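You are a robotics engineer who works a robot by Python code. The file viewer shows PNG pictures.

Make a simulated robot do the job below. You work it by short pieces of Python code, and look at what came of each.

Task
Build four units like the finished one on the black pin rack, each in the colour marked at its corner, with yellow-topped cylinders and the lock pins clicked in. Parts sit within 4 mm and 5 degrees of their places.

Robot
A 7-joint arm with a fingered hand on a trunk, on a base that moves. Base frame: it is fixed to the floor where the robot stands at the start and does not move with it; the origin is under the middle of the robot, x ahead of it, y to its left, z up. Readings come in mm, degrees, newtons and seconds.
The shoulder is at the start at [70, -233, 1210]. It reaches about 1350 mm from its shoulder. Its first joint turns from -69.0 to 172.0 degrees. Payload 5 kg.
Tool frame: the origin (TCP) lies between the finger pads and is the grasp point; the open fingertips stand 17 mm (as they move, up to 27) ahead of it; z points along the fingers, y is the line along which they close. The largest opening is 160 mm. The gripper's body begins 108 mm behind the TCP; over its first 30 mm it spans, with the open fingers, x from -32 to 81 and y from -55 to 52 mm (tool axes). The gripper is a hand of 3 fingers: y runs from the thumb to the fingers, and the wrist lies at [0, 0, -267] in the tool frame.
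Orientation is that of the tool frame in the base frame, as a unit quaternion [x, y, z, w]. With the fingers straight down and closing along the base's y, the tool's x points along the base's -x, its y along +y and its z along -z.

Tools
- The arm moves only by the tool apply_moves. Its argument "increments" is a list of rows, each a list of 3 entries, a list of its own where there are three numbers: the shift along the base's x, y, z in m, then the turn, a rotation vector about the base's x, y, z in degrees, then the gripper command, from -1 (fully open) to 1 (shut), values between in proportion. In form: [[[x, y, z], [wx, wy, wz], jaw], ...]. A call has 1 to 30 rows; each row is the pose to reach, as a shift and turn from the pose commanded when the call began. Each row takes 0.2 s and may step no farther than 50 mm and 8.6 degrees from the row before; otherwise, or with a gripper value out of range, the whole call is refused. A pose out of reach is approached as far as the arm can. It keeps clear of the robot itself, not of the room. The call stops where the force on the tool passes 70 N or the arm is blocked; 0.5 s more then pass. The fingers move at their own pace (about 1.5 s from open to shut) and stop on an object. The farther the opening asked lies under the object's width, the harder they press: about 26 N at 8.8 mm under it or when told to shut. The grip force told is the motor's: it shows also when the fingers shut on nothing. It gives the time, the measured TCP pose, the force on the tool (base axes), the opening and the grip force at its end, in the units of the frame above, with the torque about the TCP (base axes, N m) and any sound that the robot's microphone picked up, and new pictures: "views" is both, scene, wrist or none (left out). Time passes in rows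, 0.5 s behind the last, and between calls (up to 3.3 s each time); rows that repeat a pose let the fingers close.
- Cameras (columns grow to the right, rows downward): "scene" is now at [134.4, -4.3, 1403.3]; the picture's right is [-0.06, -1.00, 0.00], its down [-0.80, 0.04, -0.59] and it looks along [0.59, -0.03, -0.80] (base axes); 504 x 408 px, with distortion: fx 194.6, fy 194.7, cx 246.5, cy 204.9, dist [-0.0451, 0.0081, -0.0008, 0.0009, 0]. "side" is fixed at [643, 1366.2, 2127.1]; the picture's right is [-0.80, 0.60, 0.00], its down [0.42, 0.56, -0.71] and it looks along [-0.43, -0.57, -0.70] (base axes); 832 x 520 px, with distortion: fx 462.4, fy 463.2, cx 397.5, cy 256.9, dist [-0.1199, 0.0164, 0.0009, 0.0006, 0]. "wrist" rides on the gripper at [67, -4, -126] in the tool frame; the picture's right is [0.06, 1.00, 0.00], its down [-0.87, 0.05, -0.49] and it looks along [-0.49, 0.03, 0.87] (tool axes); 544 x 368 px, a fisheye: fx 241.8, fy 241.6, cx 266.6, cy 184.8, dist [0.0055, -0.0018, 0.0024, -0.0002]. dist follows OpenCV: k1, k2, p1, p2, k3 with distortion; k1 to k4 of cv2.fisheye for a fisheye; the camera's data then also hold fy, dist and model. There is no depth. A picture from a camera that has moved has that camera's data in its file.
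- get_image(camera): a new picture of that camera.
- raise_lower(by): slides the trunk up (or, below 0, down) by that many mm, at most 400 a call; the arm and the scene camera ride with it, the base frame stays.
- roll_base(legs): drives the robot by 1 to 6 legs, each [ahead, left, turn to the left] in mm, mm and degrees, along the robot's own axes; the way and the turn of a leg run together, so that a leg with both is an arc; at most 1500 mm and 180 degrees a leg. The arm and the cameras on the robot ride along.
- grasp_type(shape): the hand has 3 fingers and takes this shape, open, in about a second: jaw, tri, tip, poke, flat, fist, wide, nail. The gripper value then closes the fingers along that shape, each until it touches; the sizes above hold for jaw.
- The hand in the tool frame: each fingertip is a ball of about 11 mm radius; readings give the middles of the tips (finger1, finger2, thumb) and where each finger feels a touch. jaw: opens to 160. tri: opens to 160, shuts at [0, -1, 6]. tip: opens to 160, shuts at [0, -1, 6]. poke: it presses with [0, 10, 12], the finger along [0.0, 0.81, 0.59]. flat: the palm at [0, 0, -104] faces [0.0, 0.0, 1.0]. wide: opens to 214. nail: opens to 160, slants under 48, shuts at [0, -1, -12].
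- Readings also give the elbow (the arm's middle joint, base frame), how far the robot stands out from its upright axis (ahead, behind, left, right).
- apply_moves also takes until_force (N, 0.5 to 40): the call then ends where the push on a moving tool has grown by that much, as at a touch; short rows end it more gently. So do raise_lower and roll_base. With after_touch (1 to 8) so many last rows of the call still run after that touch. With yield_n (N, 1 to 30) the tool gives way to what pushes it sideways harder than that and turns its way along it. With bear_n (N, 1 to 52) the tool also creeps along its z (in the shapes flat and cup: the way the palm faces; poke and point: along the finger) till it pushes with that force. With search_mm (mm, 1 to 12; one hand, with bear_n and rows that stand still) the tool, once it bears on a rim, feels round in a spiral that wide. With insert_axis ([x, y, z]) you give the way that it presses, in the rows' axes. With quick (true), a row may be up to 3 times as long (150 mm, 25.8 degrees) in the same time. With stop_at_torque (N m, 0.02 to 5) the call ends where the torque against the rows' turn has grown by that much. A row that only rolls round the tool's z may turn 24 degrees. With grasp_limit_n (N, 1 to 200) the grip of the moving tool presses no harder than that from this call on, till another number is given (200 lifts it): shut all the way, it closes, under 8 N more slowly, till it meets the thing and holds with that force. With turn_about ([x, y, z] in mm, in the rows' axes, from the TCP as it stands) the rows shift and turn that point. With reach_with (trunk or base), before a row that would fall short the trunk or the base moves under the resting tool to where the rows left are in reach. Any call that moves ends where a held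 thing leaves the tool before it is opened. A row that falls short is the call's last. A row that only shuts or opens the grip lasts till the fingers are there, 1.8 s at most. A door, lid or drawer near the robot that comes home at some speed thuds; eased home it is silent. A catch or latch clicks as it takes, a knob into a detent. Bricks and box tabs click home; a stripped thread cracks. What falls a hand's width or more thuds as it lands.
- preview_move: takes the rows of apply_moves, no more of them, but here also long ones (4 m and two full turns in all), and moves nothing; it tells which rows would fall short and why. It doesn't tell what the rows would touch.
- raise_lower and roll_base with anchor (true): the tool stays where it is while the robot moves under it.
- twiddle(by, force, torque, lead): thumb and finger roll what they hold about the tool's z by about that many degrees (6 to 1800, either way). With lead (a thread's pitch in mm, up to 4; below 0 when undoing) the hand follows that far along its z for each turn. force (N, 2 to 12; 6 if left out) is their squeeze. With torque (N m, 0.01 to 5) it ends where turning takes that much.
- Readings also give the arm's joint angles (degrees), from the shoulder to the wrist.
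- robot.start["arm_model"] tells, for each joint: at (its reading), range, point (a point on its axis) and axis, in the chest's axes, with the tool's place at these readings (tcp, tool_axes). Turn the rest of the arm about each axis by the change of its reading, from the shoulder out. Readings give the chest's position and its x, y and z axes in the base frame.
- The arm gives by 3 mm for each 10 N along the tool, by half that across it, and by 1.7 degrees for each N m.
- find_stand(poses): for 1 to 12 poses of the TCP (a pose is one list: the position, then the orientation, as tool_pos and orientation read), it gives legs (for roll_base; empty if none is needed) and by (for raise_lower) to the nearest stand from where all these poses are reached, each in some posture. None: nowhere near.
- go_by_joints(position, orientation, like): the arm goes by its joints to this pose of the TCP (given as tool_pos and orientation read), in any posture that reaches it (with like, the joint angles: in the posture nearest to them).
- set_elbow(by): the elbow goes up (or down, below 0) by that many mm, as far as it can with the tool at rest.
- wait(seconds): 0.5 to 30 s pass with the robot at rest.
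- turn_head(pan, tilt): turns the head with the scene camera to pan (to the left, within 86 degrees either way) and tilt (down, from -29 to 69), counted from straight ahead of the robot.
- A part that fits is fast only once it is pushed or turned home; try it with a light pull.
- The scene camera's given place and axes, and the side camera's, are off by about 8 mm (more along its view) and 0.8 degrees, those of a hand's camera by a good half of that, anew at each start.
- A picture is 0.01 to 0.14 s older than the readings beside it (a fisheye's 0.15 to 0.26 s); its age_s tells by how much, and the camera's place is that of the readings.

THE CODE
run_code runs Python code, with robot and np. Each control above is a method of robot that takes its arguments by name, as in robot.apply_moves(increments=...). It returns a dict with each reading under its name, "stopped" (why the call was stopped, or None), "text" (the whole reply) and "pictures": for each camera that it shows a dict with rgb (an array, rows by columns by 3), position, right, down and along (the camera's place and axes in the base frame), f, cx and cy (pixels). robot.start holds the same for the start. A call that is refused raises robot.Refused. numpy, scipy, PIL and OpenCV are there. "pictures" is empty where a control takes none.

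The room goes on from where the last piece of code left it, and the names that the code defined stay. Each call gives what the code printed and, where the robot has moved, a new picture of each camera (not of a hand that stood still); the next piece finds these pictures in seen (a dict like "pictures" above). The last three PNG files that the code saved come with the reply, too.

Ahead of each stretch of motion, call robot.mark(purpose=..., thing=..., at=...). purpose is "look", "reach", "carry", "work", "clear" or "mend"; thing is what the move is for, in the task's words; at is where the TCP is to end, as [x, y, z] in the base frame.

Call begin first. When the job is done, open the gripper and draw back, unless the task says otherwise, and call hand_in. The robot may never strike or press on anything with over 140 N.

Request:
begin()

```text
The code runs in /workdir/runs/start0.
clock: 0.0
tool_pos: [322.7, 354.8, 1191.9]
orientation: [0.0, 1.0, 0.0, -0.001]
force: [-0.1, 0.1, 0.4]
torque: [0.0, 0.04, 0.0]
finger_gap: 160.0
grasp_force: 0.1
shape: jaw
fingertips: [[15.0, 90.1, 7.2], [-15.8, 89.9, 6.4], [0.0, -92.9, 4.9]]
joint angles: [128.7, -15.1, -74.0, 104.0, -83.7, 36.8, 126.6]
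elbow: [480.0, -52.2, 1551.9]
trunk travel left (down, up): [-600.0, 340.0]
robot x, y, heading: [-1.6, 0.1, 0.2]
stands out: [586.0, 280.0, 457.0, 318.0]
chest position: [4.4, 0.6, 1208.9]
chest axes: [[1.0, 0.0, -0.0032], [0.0, 1.0, -0.0001], [0.0032, 0.0001, 1.0]]
head pan, tilt: [-3.2, 53.4]
at 0 s; pictures: scene, wrist, side
```

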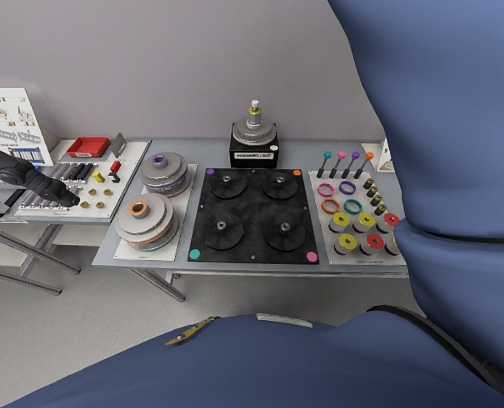

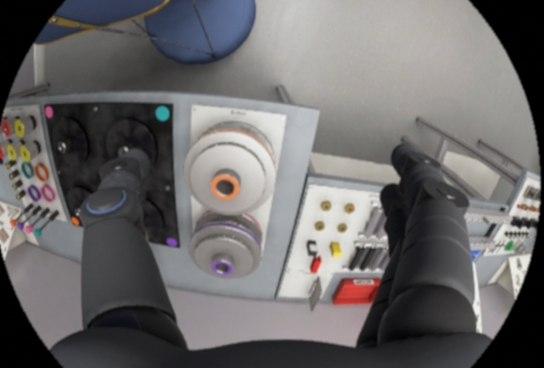

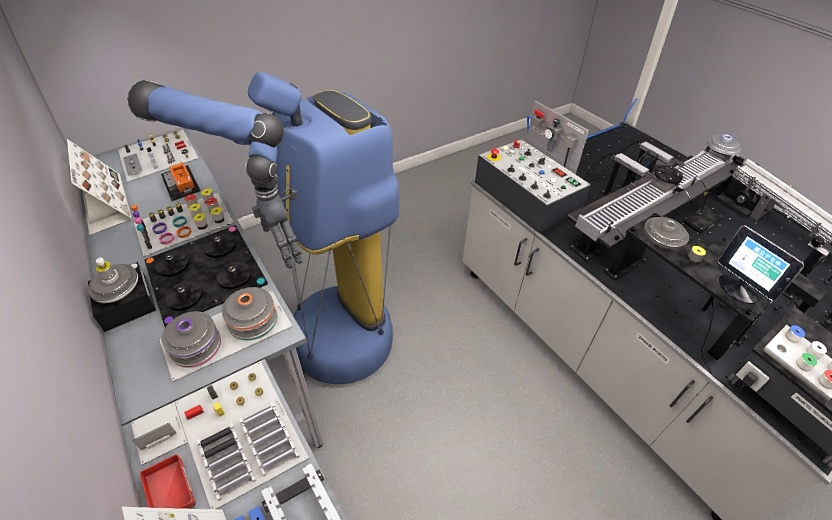

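```python
from PIL import Image
import cv2, json
print(robot.start.keys())
for k,v in robot.start['pictures'].items():
    print(k,{a:(b if a!='rgb' else b.shape) for a,b in v.items()})
print(robot.start['arm_model'])
def crop(pic,box,s,name):
    im=Image.fromarray(pic['rgb'] if isinstance(pic,dict) else pic).crop(box)
    im=im.resize((int(im.width*s),int(im.height*s)),Image.BICUBIC); im.save(name); return im
P=robot.start['pictures']
crop(P['scene'],(100,85,420,285),4,'a.png')
crop(P['side'],(60,120,320,400),4,'b.png')
crop(P['wrist'],(0,80,330,320),4,'c.png')
```

```text
dict_keys(['stopped', 'text', 'clock', 'tool_pos', 'orientation', 'force', 'torque', 'finger_gap', 'grasp_force', 'shape', 'fingertips', 'joint angles', 'elbow', 'trunk travel left (down, up)', 'robot x, y, heading', 'stands out', 'chest position', 'chest axes', 'head pan, tilt', 'pictures', 'arm_model'])
scene {'position': array([ 134.4,   -4.3, 1403.3]), 'right': array([-5.560e-02, -9.985e-01,  2.000e-04]), 'down': array([-0.8032,  0.0446, -0.594 ]), 'along': array([ 0.5931, -0.0332, -0.8044]), 'f': 194.6, 'cx': 246.5, 'cy': 204.9, 'fy': 194.7, 'dist': array([-0.0451,  0.0081, -0.0008,  0.0009,  0.    ]), 'model': 'radial', 'age_s': 0.033, 'rgb': (408, 504, 3)}
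wrist {'position': array([ 257.3,  352.3, 1318.2]), 'right': array([-0.063 ,  0.998 , -0.0011]), 'down': array([0.8701, 0.0553, 0.4897]), 'along': array([ 0.4888,  0.0299, -0.8719]), 'f': 241.8, 'cx': 266.6, 'cy': 184.8, 'fy': 241.6, 'dist': array([ 0.0055, -0.0018,  0.0024, -0.0002]), 'model': 'fisheye', 'age_s': 0.213, 'rgb': (368, 544, 3)}
side {'position': array([ 643. , 1366.2, 2127.1]), 'right': array([-0.7998,  0.6003,  0.    ]), 'down': array([ 0.4202,  0.5598, -0.7141]), 'along': array([-0.4287, -0.5712, -0.7   ]), 'f': 462.4, 'cx': 397.5, 'cy': 256.9, 'fy': 463.2, 'dist': array([-0.1199,  0.0164,  0.0009,  0.0006,  0.    ]), 'model': 'radial', 'age_s': 0.031, 'rgb': (520, 832, 3)}
{'at': [128.72, -15.09, -73.97, 104.03, -83.68, 36.84, 126.62], 'range': [[-66.0, 170.0], [-23.0, 147.0], [-147.0, 147.0], [2.0, 144.0], [-84.0, 84.0], [-115.0, 115.0], [-172.0, 172.0]], 'point': [[66.1, -145.4, 0.7], [66.1, -233.3, 0.7], [192.7, -189.4, 102.9], [474.2, -52.1, 343.5], [269.5, 321.0, 327.6], [315.2, 354.6, 252.3], [315.5, 354.6, 197.3]], 'axis': [[0.0, -1.0, -0.0001], [0.628, 0.0001, -0.7782], [0.7513, 0.2603, 0.6064], [-0.5477, -0.2666, 0.7931], [0.6396, 0.4776, 0.6023], [-0.5964, 0.8027, -0.0031], [0.0047, -0.0004, -1.0]], 'slides': [False, False, False, False, False, False, False], 'tcp': [316.5, 354.5, -14.4], 'tool_axes': [[-1.0, 0.0002, -0.0047], [0.0002, 1.0, -0.0004], [0.0047, -0.0004, -1.0]]}
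at 0 s; pictures: a.png, b.png, c.png
```

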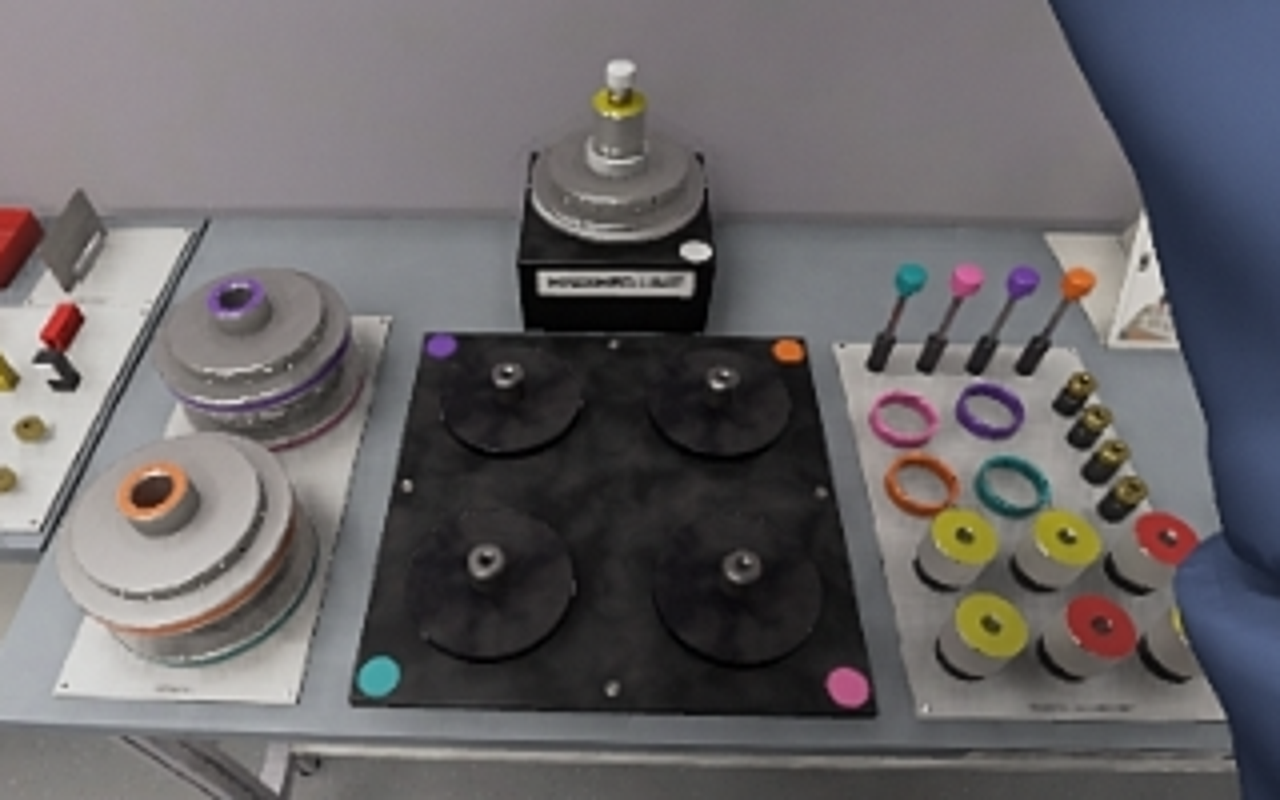

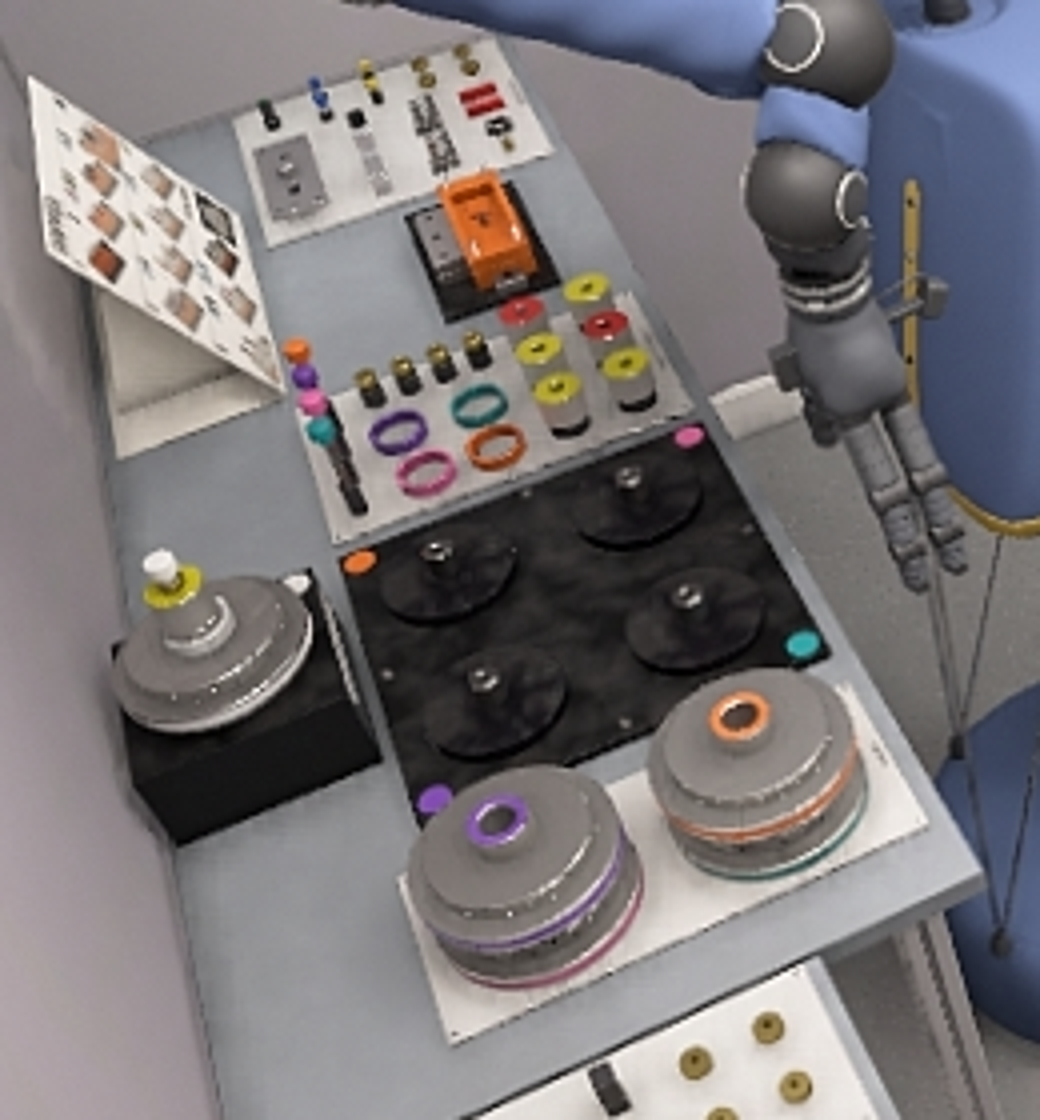

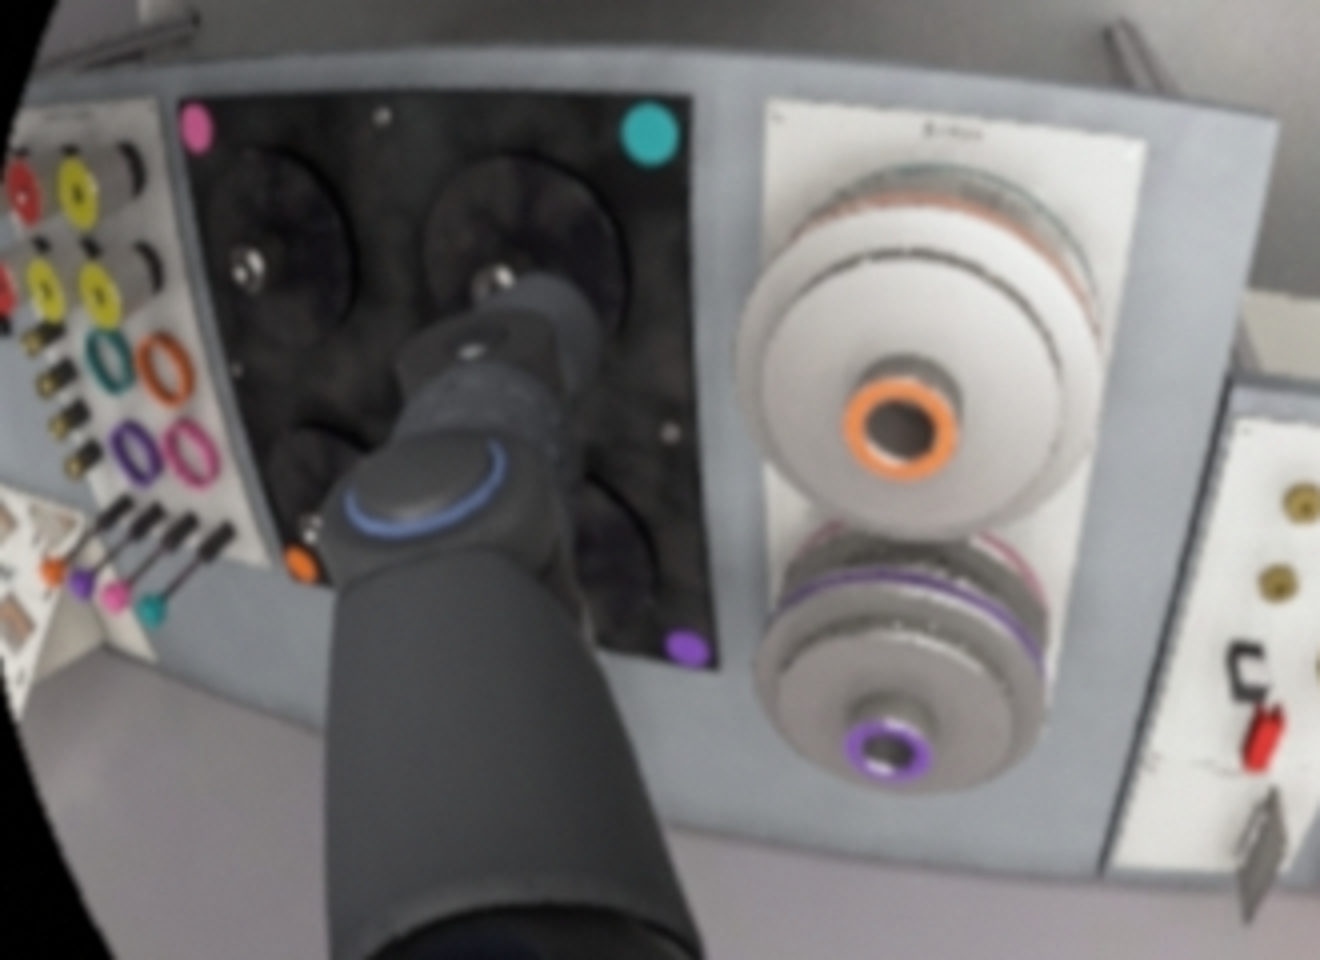

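```python
def avg(cam,n=8):
    ims=[];p=None
    for i in range(n):
        r=robot.get_image(camera=cam); p=r['pictures'][cam]; ims.append(p['rgb'].astype(float))
    p=dict(p); p['rgb']=np.clip(np.mean(ims,0),0,255).astype(np.uint8); return p
S0=avg('scene');D0=avg('side');W0=avg('wrist')
def crop(pic,box,s,name=None,gamma=1):
    a=pic['rgb'] if isinstance(pic,dict) else pic
    if gamma!=1: a=(255*(a/255.)**gamma).astype(np.uint8)
    im=Image.fromarray(a).crop(box)
    im=im.resize((int(im.width*s),int(im.height*s)),Image.LANCZOS)
    if name: im.save(name)
    return im
crop(S0,(220,92,290,172),12,'a.png')
crop(D0,(80,245,165,335),11,'b.png')
crop(S0,(300,140,415,270),8,'c.png')
```

```text
at 0 s; pictures: a.png, b.png, c.png
```

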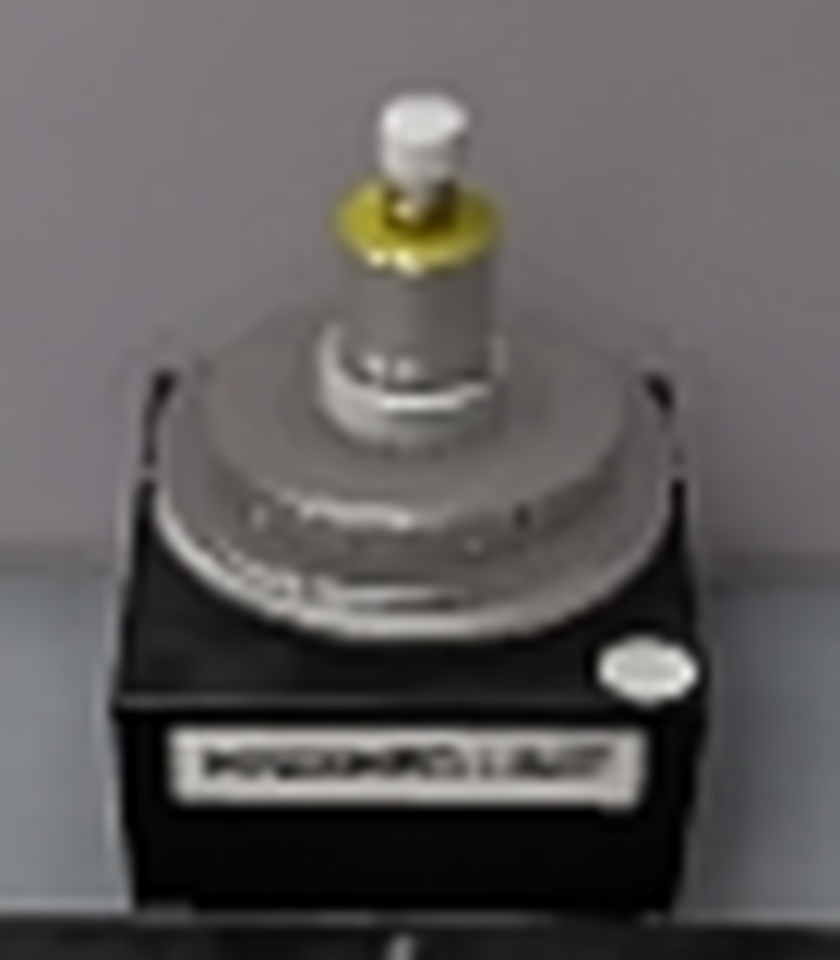

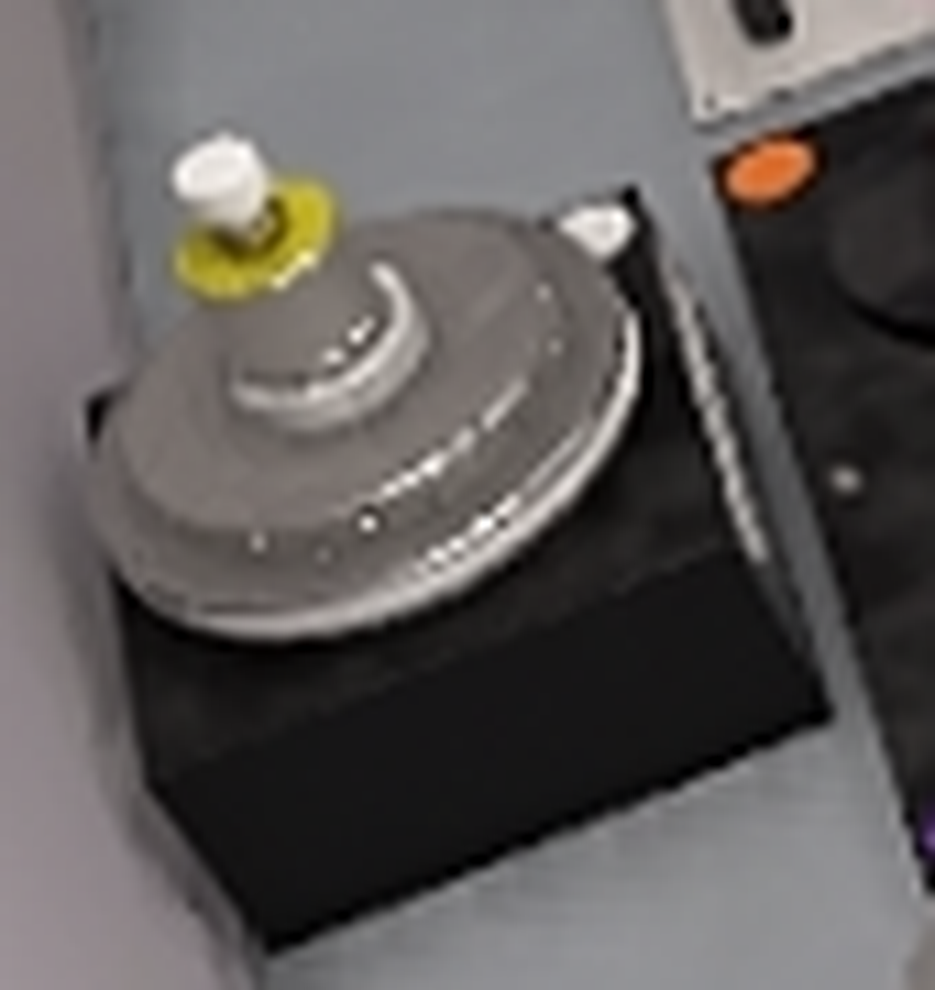

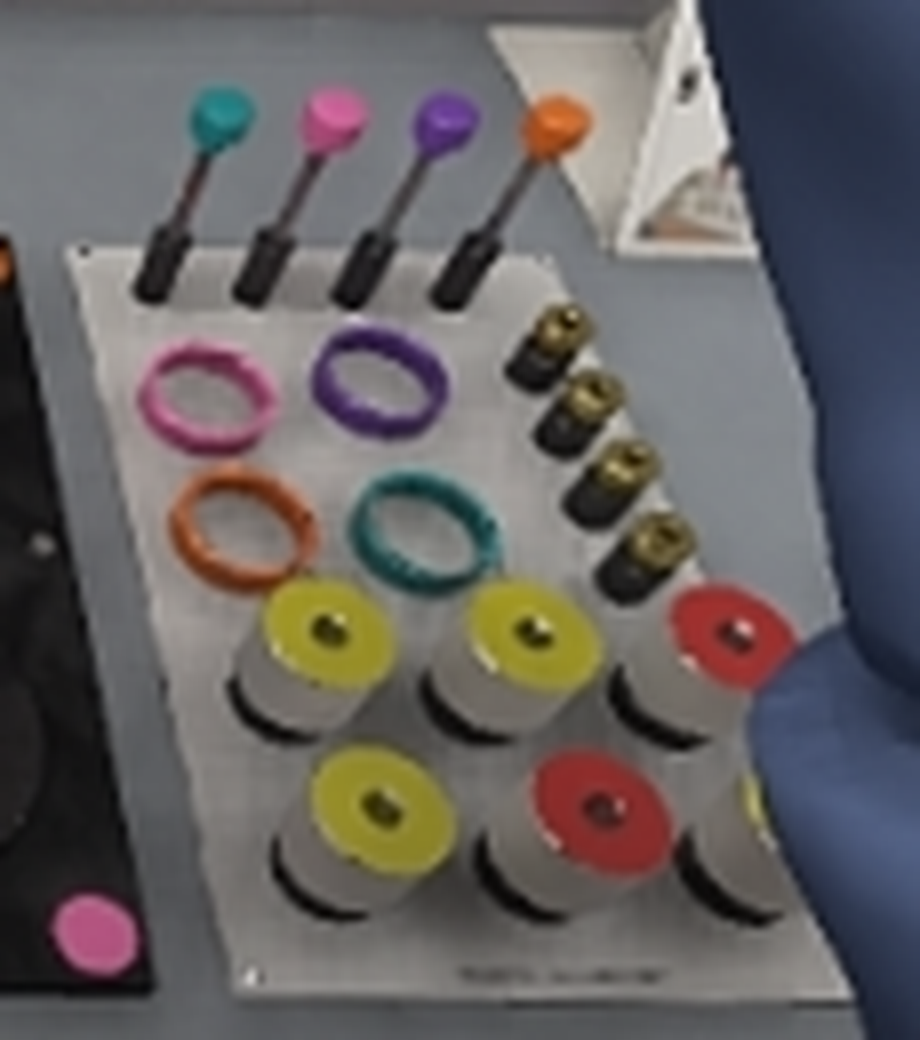

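```python
from scipy.spatial.transform import Rotation as Rot
from scipy.optimize import least_squares
def camR(c): 
    M=np.array([c['right'],c['down'],c['along']],float)
    u,s,vt=np.linalg.svd(M); return u@vt
def projc(c,Pc):
    Pc=np.atleast_2d(Pc); d=c['dist']
    if c['model']=='fisheye':
        r=np.hypot(Pc[:,0],Pc[:,1])+1e-12; th=np.arctan2(r,Pc[:,2])
        td=th*(1+d[0]*th**2+d[1]*th**4+d[2]*th**6+d[3]*th**8)
        x=Pc[:,0]/r*td;y=Pc[:,1]/r*td
    else:
        a=Pc[:,0]/Pc[:,2];b=Pc[:,1]/Pc[:,2];r2=a*a+b*b
        k=1+d[0]*r2+d[1]*r2*r2+d[4]*r2**3
        x=a*k+2*d[2]*a*b+d[3]*(r2+2*a*a);y=b*k+d[2]*(r2+2*b*b)+2*d[3]*a*b
    return np.c_[c['f']*x+c['cx'],c['fy']*y+c['cy']]
def proj(c,P):
    P=np.atleast_2d(np.array(P,float)); return projc(c,(P-c['position'])@camR(c).T)
def ray(c,uv):
    K=np.array([[c['f'],0,c['cx']],[0,c['fy'],c['cy']],[0,0,1]])
    uv=np.array(uv,float).reshape(-1,2)
    if c['model']=='fisheye':
        x=(uv[:,0]-c['cx'])/c['f'];y=(uv[:,1]-c['cy'])/c['fy'];td=np.hypot(x,y)+1e-12;th=td.copy();d=c['dist']
        for i in range(10): th=td/(1+d[0]*th**2+d[1]*th**4+d[2]*th**6+d[3]*th**8)
        v=np.c_[x/td*np.sin(th),y/td*np.sin(th),np.cos(th)]
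    else:
        n=cv2.undistortPointsIter(uv.reshape(-1,1,2),K,np.array(c['dist']),None,None,(3,50,1e-10)).reshape(-1,2)
        v=np.c_[n,np.ones(len(n))];v/=np.linalg.norm(v,axis=1)[:,None]
    return v@camR(c)
def onz(c,uv,z):
    v=ray(c,uv);t=(z-c['position'][2])/v[:,2];return (c['position']+v*t[:,None]).squeeze()
def tri(obs):
    A=np.zeros((3,3));b=np.zeros(3)
    for c,uv in obs:
        v=ray(c,uv)[0];M=np.eye(3)-np.outer(v,v);A+=M;b+=M@c['position']
    P=np.linalg.solve(A,b);return P,[np.round(proj(c,P)[0]-uv,1) for c,uv in obs]
np.set_printoptions(precision=1,suppress=True,linewidth=150)
def blob(c,uv,r=8,tol=45):
    a=c['rgb'].astype(float);u,v=int(round(uv[0])),int(round(uv[1]))
    col=a[v,u];sub=a[v-r:v+r+1,u-r:u+r+1]
    up=cv2.resize(sub,None,fx=6,fy=6,interpolation=cv2.INTER_CUBIC)
    m=(np.linalg.norm(up-col,axis=2)<tol).astype(np.uint8)
    n,l=cv2.connectedComponents(m);m=l==l[r*6+3,r*6+3]
    from scipy.ndimage import binary_fill_holes
    m=binary_fill_holes(m);ys,xs=np.nonzero(m)
    return np.array([(xs.mean()+.5)/6-.5+u-r,(ys.mean()+.5)/6-.5+v-r])
def f(box,s,p): return np.array([box[0]+(p[0]+.5)/s-.5,box[1]+(p[1]+.5)/s-.5])
sc=lambda p:f((100,85),4,p); sd=lambda p:f((60,120),4,p); wr=lambda p:f((0,80),4,p)
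L={'dpur':(sc((441,346)),sd((435,798)),wr((686,648))),'dora':(sc((789,350)),sd((359,562)),wr((302,564))),
'dteal':(sc((378,676)),sd((803,644)),wr((650,134))),'dpink':(sc((847,687)),sd((689,436)),wr((197,128)))}
OB={}
for k,v in L.items():
    o=[(c,blob(c,uv,10,60)) for c,uv in zip((S0,D0,W0),v)];OB[k]=o
    print(k,[x[1] for x in o],tri(o))
L2={'hubO':(sc((153,491)),sd((739,716)),wr((901,428))),'hubP':(sc((236,298)),sd((497,819)),wr((888,750))),
'pinPink':(sc((742,565)),sd((629,476)),wr((246,269))),'pinTeal':(sc((485,560)),sd((687,594)),None),
'pinOra':(sc((723,377)),sd((436,551)),None),'pinPur':(sc((507,373)),sd((484,678)),None),
'y1':(sc((965,536)),sd((558,387)),wr((99,296))),'y2':(sc((1067,536)),sd((540,348)),wr((45,290))),'y3':(sc((991,625)),sd((627,363)),wr((78,194))),
'r1':(sc((1168,537)),sd((521,310)),None),'r2':(sc((1102,625)),sd((605,324)),wr((22,194))),
'lteal':(sc((911,277)),sd((321,428)),wr((151,610))),'lpink':(sc((968,277)),sd((313,401)),wr((114,596))),'lpur':(sc((1024,279)),sd((305,375)),wr((82,583))),'lora':(sc((1078,281)),sd((297,349)),wr((53,572))),
'rpink':(sc((904,418)),sd((427,472)),wr((192,453))),'rpur':(sc((990,410)),sd((398,432)),wr((136,453))),'rora':(sc((922,484)),sd((496,446)),wr((166,369))),'rteal':(sc((1013,486)),sd((479,404)),wr((110,360))),
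'b1':(sc((1083,382)),sd((368,378)),None),'b4':(sc((1133,488)),sd((475,341)),None),
'wtop':(sc((621,67)),sd((159,561)),None),'wy':(sc((620,103)),sd((173,586)),None),'wdot':(sc((696,250)),sd((296,582)),None),
'mat1':(sc((54,697)),sd((929,827)),wr((1148,141))),'mat2':(sc((297,703)),sd((848,682)),wr((766,99)))}
for k,v in L2.items():
    o=[(c,uv) for c,uv in zip((S0,D0,W0),v) if uv is not None];OB[k]=o
    print(k,*tri(o))
```

```text
dpur [array([209.8, 170.6]), array([168.4, 319.5]), array([171.6, 242.4])] (array([706.5, 113.3, 867.3]), [array([-1.1, -0.1]), array([0.6, 1.7]), array([-3.4,  0.3])])
dora [array([296.6, 172.2]), array([149.5, 260. ]), array([ 74.7, 220.9])] (array([ 678.6, -230.2,  868.1]), [array([-0.3, -0.3]), array([0.7, 2.2]), array([-2.8,  0.4])])
dteal [array([194.2, 253.7]), array([260.3, 280.6]), array([162.1, 113. ])] (array([360.4, 139.7, 867.8]), [array([-1.7,  0.5]), array([0.3, 1.6]), array([-4.6,  0.5])])
dpink [array([311.5, 256.3]), array([231.8, 228.6]), array([ 48.5, 111.6])] (array([ 333.6, -200.4,  871.4]), [array([-0.5,  0. ]), array([0.5, 2. ]), array([-3.4,  0.3])])
hubO [460.9 285.3 972.2] [array([-2.3, -0.1]), array([0.7, 1.8]), array([-5.7,  0.6])]
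hubP [664.  270.  972.3] [array([-1.5, -0.6]), array([1.1, 2. ]), array([-4.4,  0.4])]
pinPink [ 415.6 -131.5  910.4] [array([-0.5, -0. ]), array([0.4, 1.9]), array([-3.4,  0.3])]
pinTeal [428.9  53.6 913.9] [array([ 0.1, -0.3]), array([0.2, 0.1])]
pinOra [ 607.  -151.4  911.6] [array([ 0.5, -0.8]), array([0.8, 0.5])]
pinPur [621.4  38.5 910.7] [array([ 0.3, -0.5]), array([0.5, 0.2])]
y1 [ 428.2 -302.9  916.4] [array([-0.1, -0.4]), array([0.5, 2.4]), array([-3.2,  0.1])]
y2 [ 422.4 -380.3  917.1] [array([ 0. , -0.2]), array([0.3, 2.3]), array([-2.9,  0.1])]
y3 [ 354.6 -295.4  917. ] [array([-0.2, -0.2]), array([0.3, 2.3]), array([-3.3, -0.1])]
r1 [ 413.6 -453.1  928.7] [array([ 1.3, -1.3]), array([0.9, 0.8])]
r2 [ 349.1 -374.9  917.9] [array([ 0.3, -0.3]), array([0.5, 2.3]), array([-2.8,  0.2])]
lteal [ 657.3 -313.6  972.4] [array([-0. , -0.4]), array([0.6, 2.7]), array([-3. ,  0.4])]
lpink [ 653.5 -363.3  972.8] [array([ 0. , -0.2]), array([0.5, 2.6]), array([-2.8,  0.5])]
lpur [ 650.2 -413.3  971.8] [array([ 0.1, -0.2]), array([0.5, 2.7]), array([-2.8,  0.5])]
lora [ 646.9 -461.8  972. ] [array([ 0.3, -0.5]), array([0.5, 3. ]), array([-2.9,  0.3])]
rpink [ 582.1 -316.4  871. ] [array([-0.4,  0. ]), array([0.5, 2.4]), array([-3.2,  0.5])]
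rpur [ 589.  -401.8  870.7] [array([-0.1, -0.3]), array([0.6, 2.4]), array([-2.8,  0.4])]
rora [ 508.  -310.   871.7] [array([-0.3, -0.2]), array([0.6, 2.4]), array([-3.2,  0.4])]
rteal [ 501.8 -388.9  872.3] [array([-0.1, -0.3]), array([0.6, 2.6]), array([-3.1,  0.2])]
b1 [ 589.  -476.3  906.9] [array([ 0.8, -0.8]), array([0.6, 0.6])]
b4 [ 471.  -464.5  908. ] [array([ 0.8, -0.8]), array([0.6, 0.5])]
wtop [ 816.9  -73.4 1083.5] [array([ 0.6, -1.2]), array([0.9, 0.9])]
wy [ 817.2  -74.1 1052.2] [array([ 0.8, -1.4]), array([1.2, 1.1])]
wdot [ 731.9 -140.9  952.7] [array([ 0.6, -0.9]), array([0.9, 0.7])]
mat1 [360.3 387.8 855.3] [array([-2.9,  0.5]), array([0.3, 1.2]), array([-4.8,  0.2])]
mat2 [345.3 200.2 859.6] [array([-2.1,  0.8]), array([0.1, 1.5]), array([-4.7,  0.5])]
at 0 s; pictures: none, as the robot has not moved
```

```python
S0['cam']='scene';D0['cam']='side';W0['cam']='wrist'
OFF={k:np.zeros(6) for k in('scene','side','wrist')}
def cor(c,off=None):
    o=(OFF if off is None else off)[c['cam']];R=camR(c)
    R2=Rot.from_rotvec(np.radians(o[3:])).as_matrix()@R
    d=dict(c);d['position']=np.array(c['position'])+R.T@o[:3];d['right'],d['down'],d['along']=R2;return d
SIG={'scene':np.array([5,5,8,.5,.5,.5]),'side':np.array([5,5,8,.5,.5,.5]),'wrist':np.array([3,3,4,.3,.3,.3])}
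def BA(OB,groups=[],fixed={},sig=0.35):
    names=list(OB);cams=list(OFF)
    x0=np.r_[np.concatenate([OFF[k] for k in cams]),np.concatenate([tri([(cor(o[0]),o[1]) for o in OB[n]])[0] if n not in fixed else fixed[n][0] for n in names])]
    pics={}
    for i,n in enumerate(names):
        for o in OB[n]: pics.setdefault(id(o[0]),[o[0],[],[],[]]);e=pics[id(o[0])];e[1].append(i);e[2].append(o[1]);e[3].append(o[2] if len(o)>2 else sig)
    def res(x):
        off={k:x[6*i:6*i+6] for i,k in enumerate(cams)};X=x[18:].reshape(-1,3);r=[off[k]/SIG[k] for k in cams]
        for c,ii,uv,s in pics.values(): r.append(((proj(cor(c,off),X[ii])-np.array(uv))/np.array(s)[:,None]).ravel())
        for g in groups:
            z=X[[names.index(n) for n in g if n in names],2];r.append((z-z.mean())/.3)
        for n,(p,s) in fixed.items():
            if n in names: r.append((X[names.index(n)]-p)/s)
        return np.concatenate(r)
    s=least_squares(res,x0,loss='soft_l1',f_scale=2)
    for i,k in enumerate(cams): OFF[k]=s.x[6*i:6*i+6]
    X=dict(zip(names,s.x[18:].reshape(-1,3)));return X,s
G=[['dpur','dora','dteal','dpink'],['hubO','hubP'],['pinPink','pinTeal','pinOra','pinPur'],['y1','y2','y3','r1','r2'],['lteal','lpink','lpur','lora'],['rpink','rpur','rora','rteal'],['b1','b4'],['mat1','mat2']]
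X,s=BA(OB,G)
np.set_printoptions(precision=2)
print(OFF,s.cost)
np.set_printoptions(precision=1)
for k in X: print(k,X[k],[np.round(proj(cor(c),X[k])[0]-uv,1) for c,uv in OB[k]])
crop(S0,(105,140,205,270),8,'a.png')
crop(D0,(155,280,295,385),8,'b.png')
crop(D0,(125,180,240,260),10,'c.png')
```

```text
{'scene': array([ 0.16, -1.81, -5.35,  0.39,  0.59, -0.16]), 'side': array([ 2.2 ,  1.61,  2.32,  0.37, -0.02,  0.24]), 'wrist': array([-0.57,  0.19,  0.84,  0.03,  0.22, -0.19])} 17.2119992118203
dpur [709.2 118.1 860.7] [array([0.1, 0.2]), array([-0.4, -0.2]), array([ 0.3, -0.2])]
dora [ 680.4 -227.2  860.7] [array([ 0.1, -0.1]), array([ 0.1, -0.2]), array([0.3, 0. ])]
dteal [361.3 145.  860.6] [array([-0.1,  0.1]), array([ 0.1, -0.1]), array([-0.1,  0.1])]
dpink [ 334.3 -200.3  860.7] [array([ 0. , -0.1]), array([ 0.1, -0. ]), array([ 0., -0.])]
hubO [462.4 292.  967.8] [array([-0.2,  0.1]), array([0.2, 0.1]), array([-0.2,  0.2])]
hubP [666.6 276.  967.9] [array([ 0.1, -0.1]), array([0.1, 0.2]), array([-0. , -0.1])]
pinPink [ 417.4 -130.2  900.9] [array([0.1, 0.1]), array([-0.2, -0.1]), array([ 0.2, -0. ])]
pinTeal [432.8  62.1 900.9] [array([0.1, 0.1]), array([-0. ,  0.2])]
pinOra [ 611.2 -145.   900.8] [array([-0.2, -0.3]), array([ 0.1, -0.4])]
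pinPur [625.8  47.9 900.9] [array([-0.1,  0.1]), array([-0.1, -0.1])]
y1 [ 429.6 -302.4  907.3] [array([-0. , -0.2]), array([-0.,  0.]), array([-0.1, -0.2])]
y2 [ 423.8 -380.9  907.4] [array([-0.,  0.]), array([-0.2, -0.1]), array([ 0.1, -0.1])]
y3 [ 355.6 -295.9  907.3] [array([-0.1, -0.2]), array([-0.2,  0. ]), array([-0.2, -0.3])]
r1 [ 418.2 -459.9  907.3] [array([ 0. , -0.1]), array([0.1, 0.1])]
r2 [ 350.  -376.3  907.4] [array([ 0.1, -0.1]), array([ 0., -0.]), array([ 0.2, -0.1])]
lteal [ 658.9 -311.1  965.2] [array([0.1, 0. ]), array([0.1, 0.1]), array([-0. ,  0.1])]
lpink [ 655.  -361.2  965.2] [array([0.1, 0.3]), array([0., 0.]), array([0.1, 0.2])]
lpur [ 651.  -410.2  965.2] [array([0. , 0.1]), array([ 0.1, -0. ]), array([-0.1,  0.2])]
lora [ 647.6 -458.4  965.2] [array([ 0.1, -0.2]), array([0.2, 0.3]), array([-0.2,  0.1])]
rpink [ 584.  -314.8  862.2] [array([-0.1,  0.2]), array([-0. ,  0.1]), array([-0.2,  0.2])]
rpur [ 590.4 -400.   862.2] [array([ 0.1, -0.1]), array([ 0.2, -0. ]), array([0.1, 0.1])]
rora [ 509.8 -309.2  862.2] [array([0., 0.]), array([0. , 0.2]), array([-0.1,  0. ])]
rteal [ 503.6 -388.8  862.2] [array([ 0.1, -0.1]), array([0. , 0.3]), array([-0.1, -0.1])]
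b1 [ 594.9 -478.2  888.9] [array([-0.1,  0.3]), array([-0.2, -0.2])]
b4 [ 476.  -469.   888.8] [array([-0.2,  0.2]), array([-0.3, -0.4])]
wtop [ 821.2  -65.7 1075.6] [array([-0.1,  0.2]), array([-0.1, -0.1])]
wy [ 821.9  -66.4 1043.8] [array([ 0.1, -0.2]), array([0.1, 0.1])]
wdot [ 737.1 -134.2  941.6] [array([-0.,  0.]), array([-0., -0.])]
mat1 [361.  395.6 850.7] [array([-0.1, -0.4]), array([ 0.2, -0.2]), array([-0., -0.])]
mat2 [346.4 205.8 850.9] [array([0.1, 0.3]), array([-0.1,  0.3]), array([0. , 0.1])]
at 0 s; pictures: a.png, b.png, c.png
```

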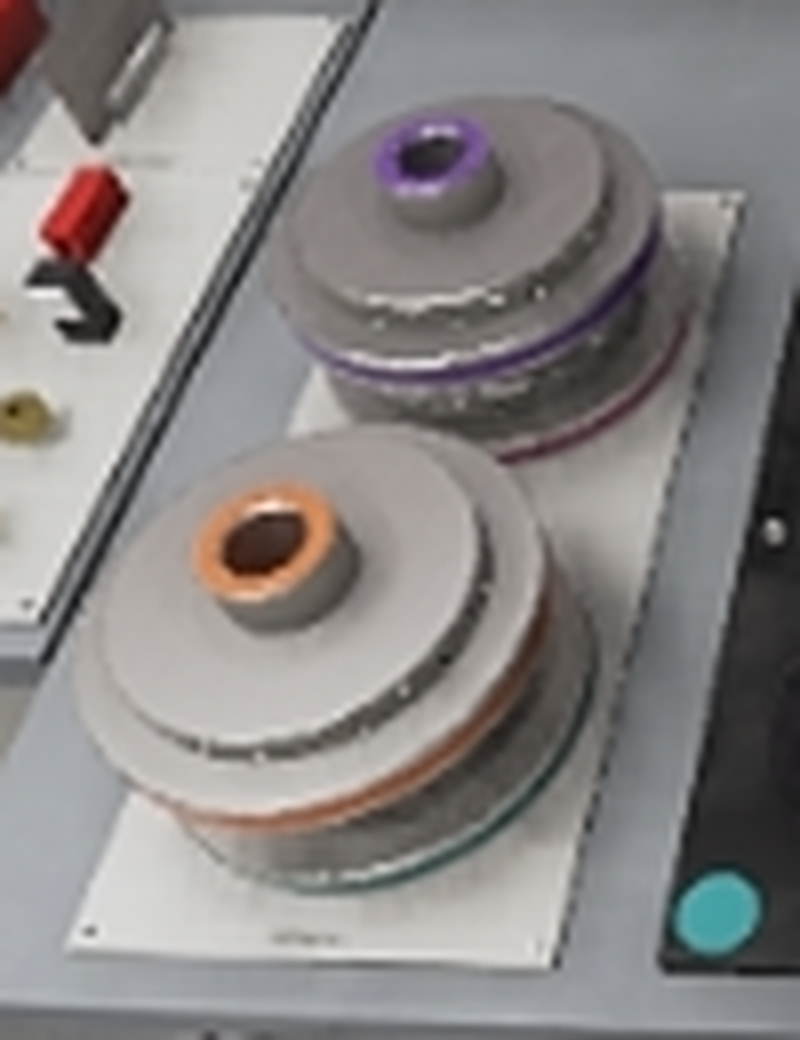

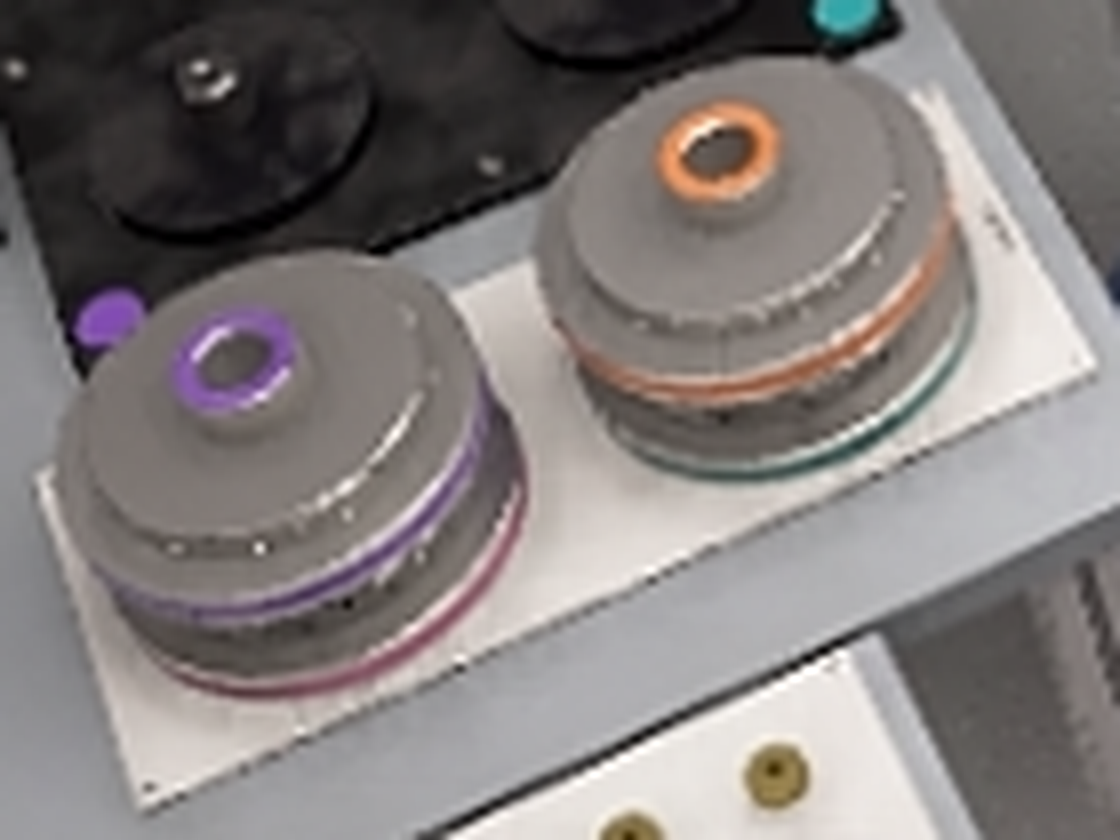

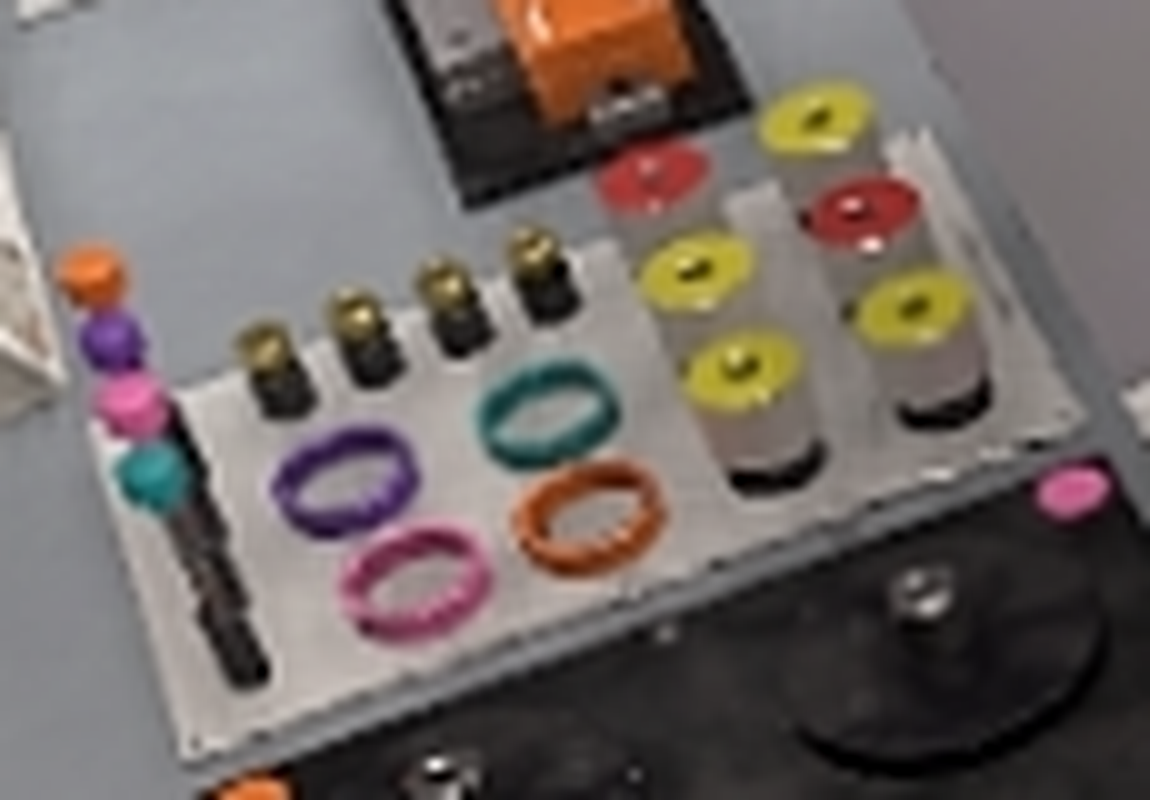

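```python
from PIL import ImageDraw
def circ(c,r,n=72):
    t=np.linspace(0,2*np.pi,n+1);return np.c_[c[0]+r*np.cos(t),c[1]+r*np.sin(t),np.full(n+1,c[2])]
def over(pic,box,s,circs=[],pts=[],name=None,gamma=1,dots=True):
    im=crop(pic,box,s,gamma=gamma).convert('RGB');d=ImageDraw.Draw(im);c=cor(pic)
    cols=['red','lime','cyan','yellow','magenta','blue','white']
    for i,(p,r) in enumerate(circs):
        uv=(proj(c,circ(p,r,48))-box[:2]+.5)*s-.5
        for u,v in uv: d.ellipse([u-1.2,v-1.2,u+1.2,v+1.2],fill=cols[i%7])
    for p in pts:
        u,v=(proj(c,p)[0]-box[:2]+.5)*s-.5;d.line([u-6,v,u+6,v],fill='red');d.line([u,v-6,u,v+6],fill='red')
    if name: im.save(name)
    return im
def at(p,z): return np.array([p[0],p[1],z])
h=X['hubO']
cs=[(h,24),(h,14),(at(h,946),24),(at(h,946),70),(at(h,925),85),(at(h,910),85),(at(h,851),85)]
over(S0,(105,185,190,260),12,cs,name='a.png')
over(D0,(215,282,285,345),14,cs,name='b.png')
over(W0,(178,112,286,222),9,cs,name='c.png')
```

```text
at 0 s; pictures: a.png, b.png, c.png
```

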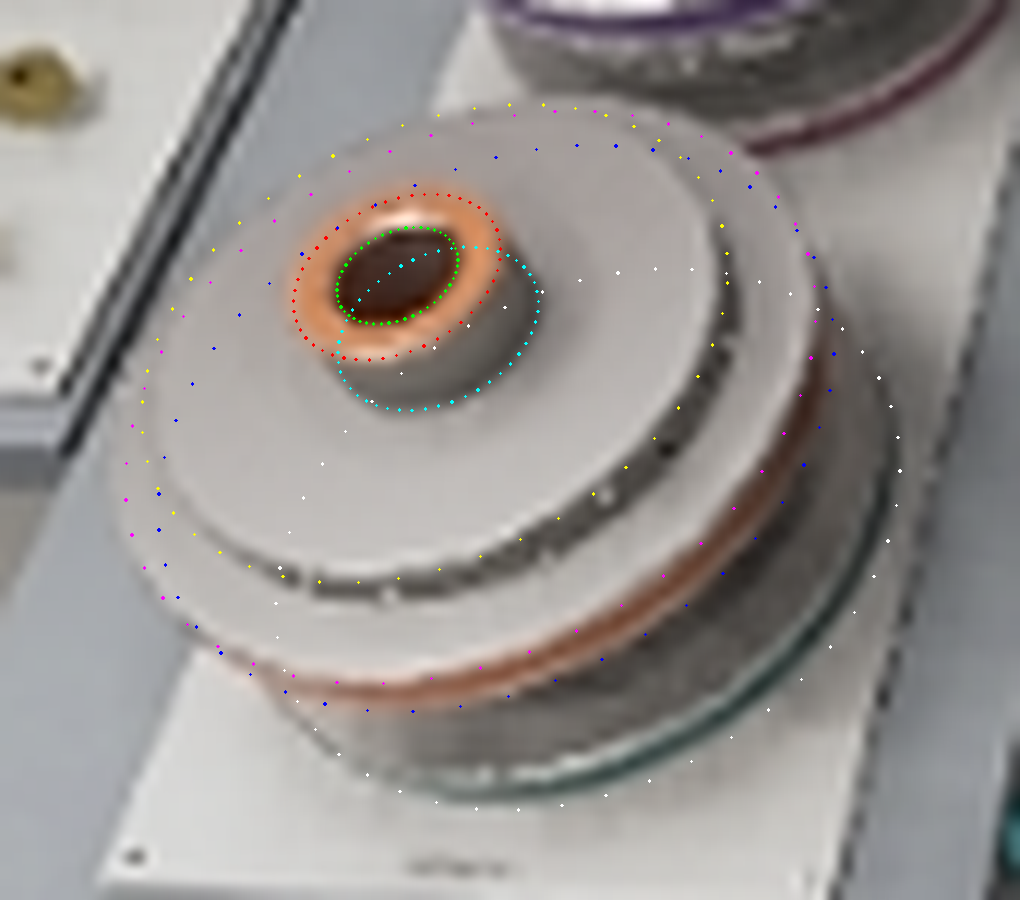

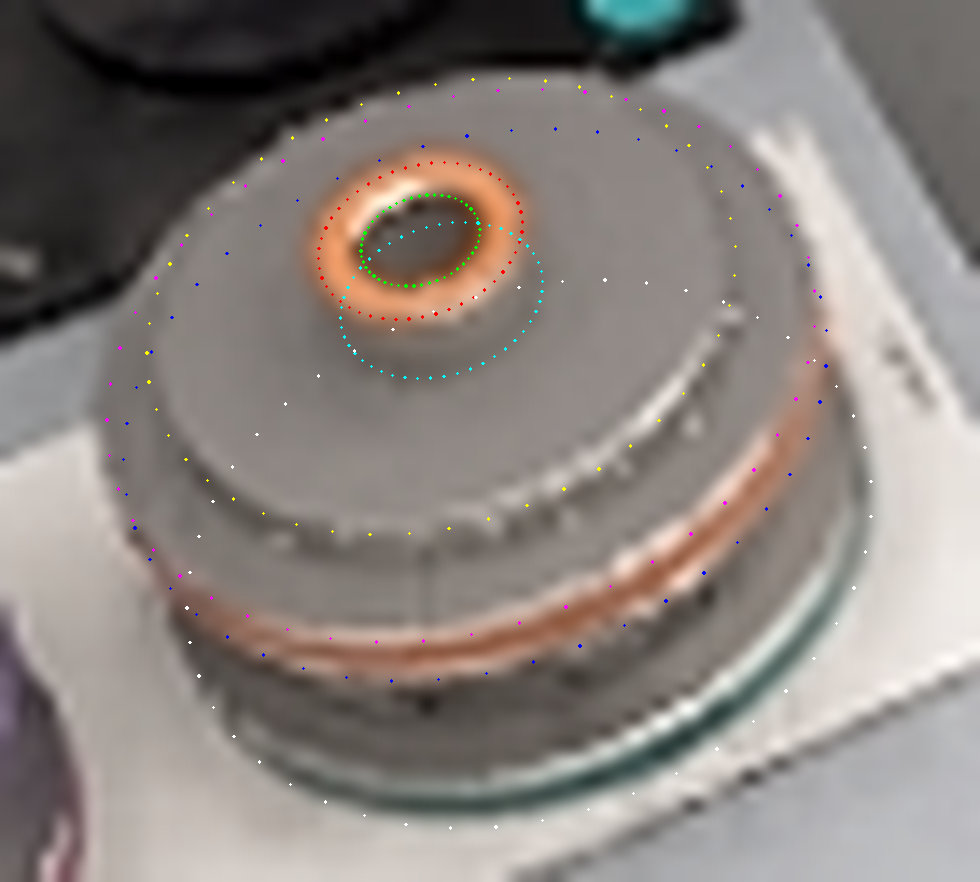

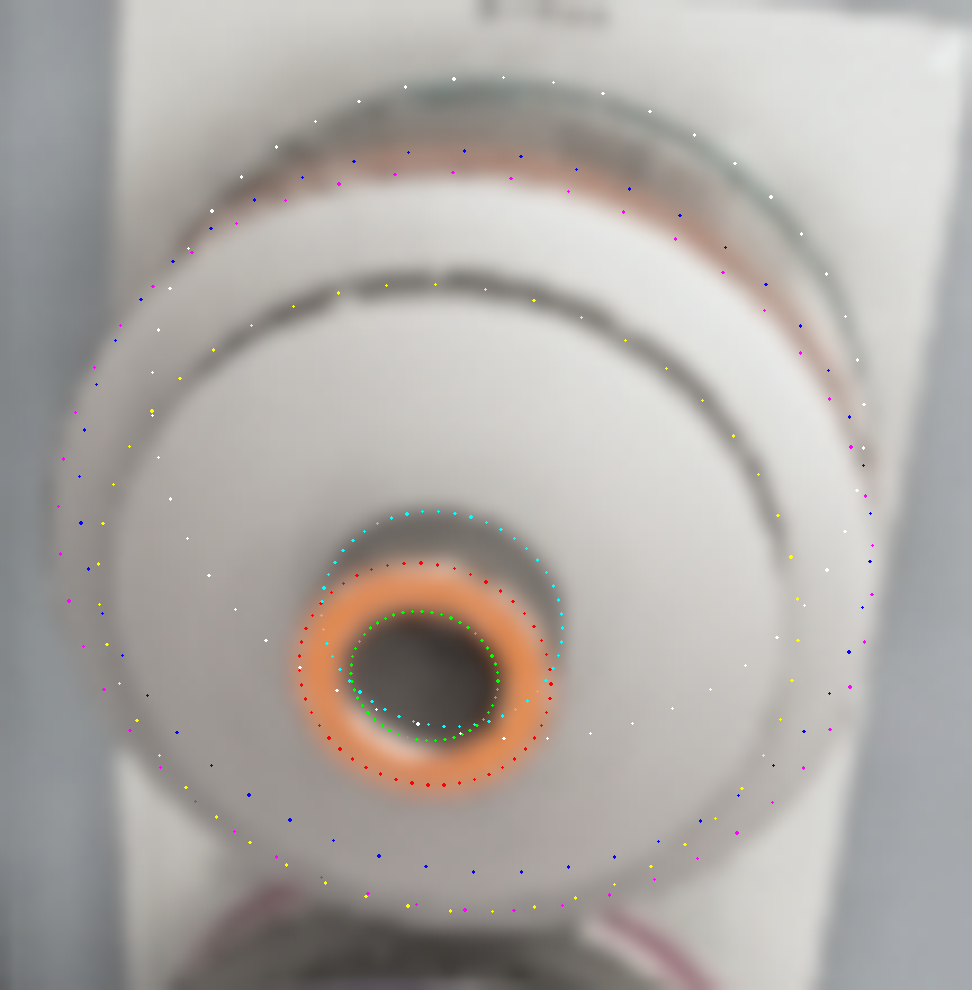

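```python
h=X['wy']
cs=[(h,24),(at(h,1075.6),12),(at(h,1060),12),(at(h,990),30),(at(h,978),30),(at(h,978),68),(at(h,942),86)]
a=over(S0,(226,94,284,152),14,cs);b=over(D0,(84,250,144,308),14,cs)
def side_by(ims,name):
    W=sum(i.width for i in ims);H=max(i.height for i in ims);o=Image.new('RGB',(W,H));x=0
    for i in ims:o.paste(i,(x,0));x+=i.width
    o.save(name)
side_by([a,b],'a.png')
cs=[(X['y3'],24),(at(X['y3'],862),24),(at(X['y3'],851),24),(at(X['rora'],864),31),(at(X['rora'],864),26),(at(X['rora'],851),31),(X['lteal']+[0,0,3],12),(X['b4'],9),(at(X['b4'],851),12)]
a=over(S0,(314,146,394,258),8,cs);b=over(D0,(128,185,232,252),9,cs)
side_by([a,b],'b.png')
cs=[(X['pinPink'],12),(at(X['pinPink'],866),12),(at(X['pinPink'],866),65),(at(X['pinPink'],860),65)]
a=over(S0,(258,205,318,262),12,cs,gamma=.5);b=over(D0,(196,222,244,264),16,cs,gamma=.5)
side_by([a,b],'c.png')
```

```text
at 0 s; pictures: a.png, b.png, c.png
```

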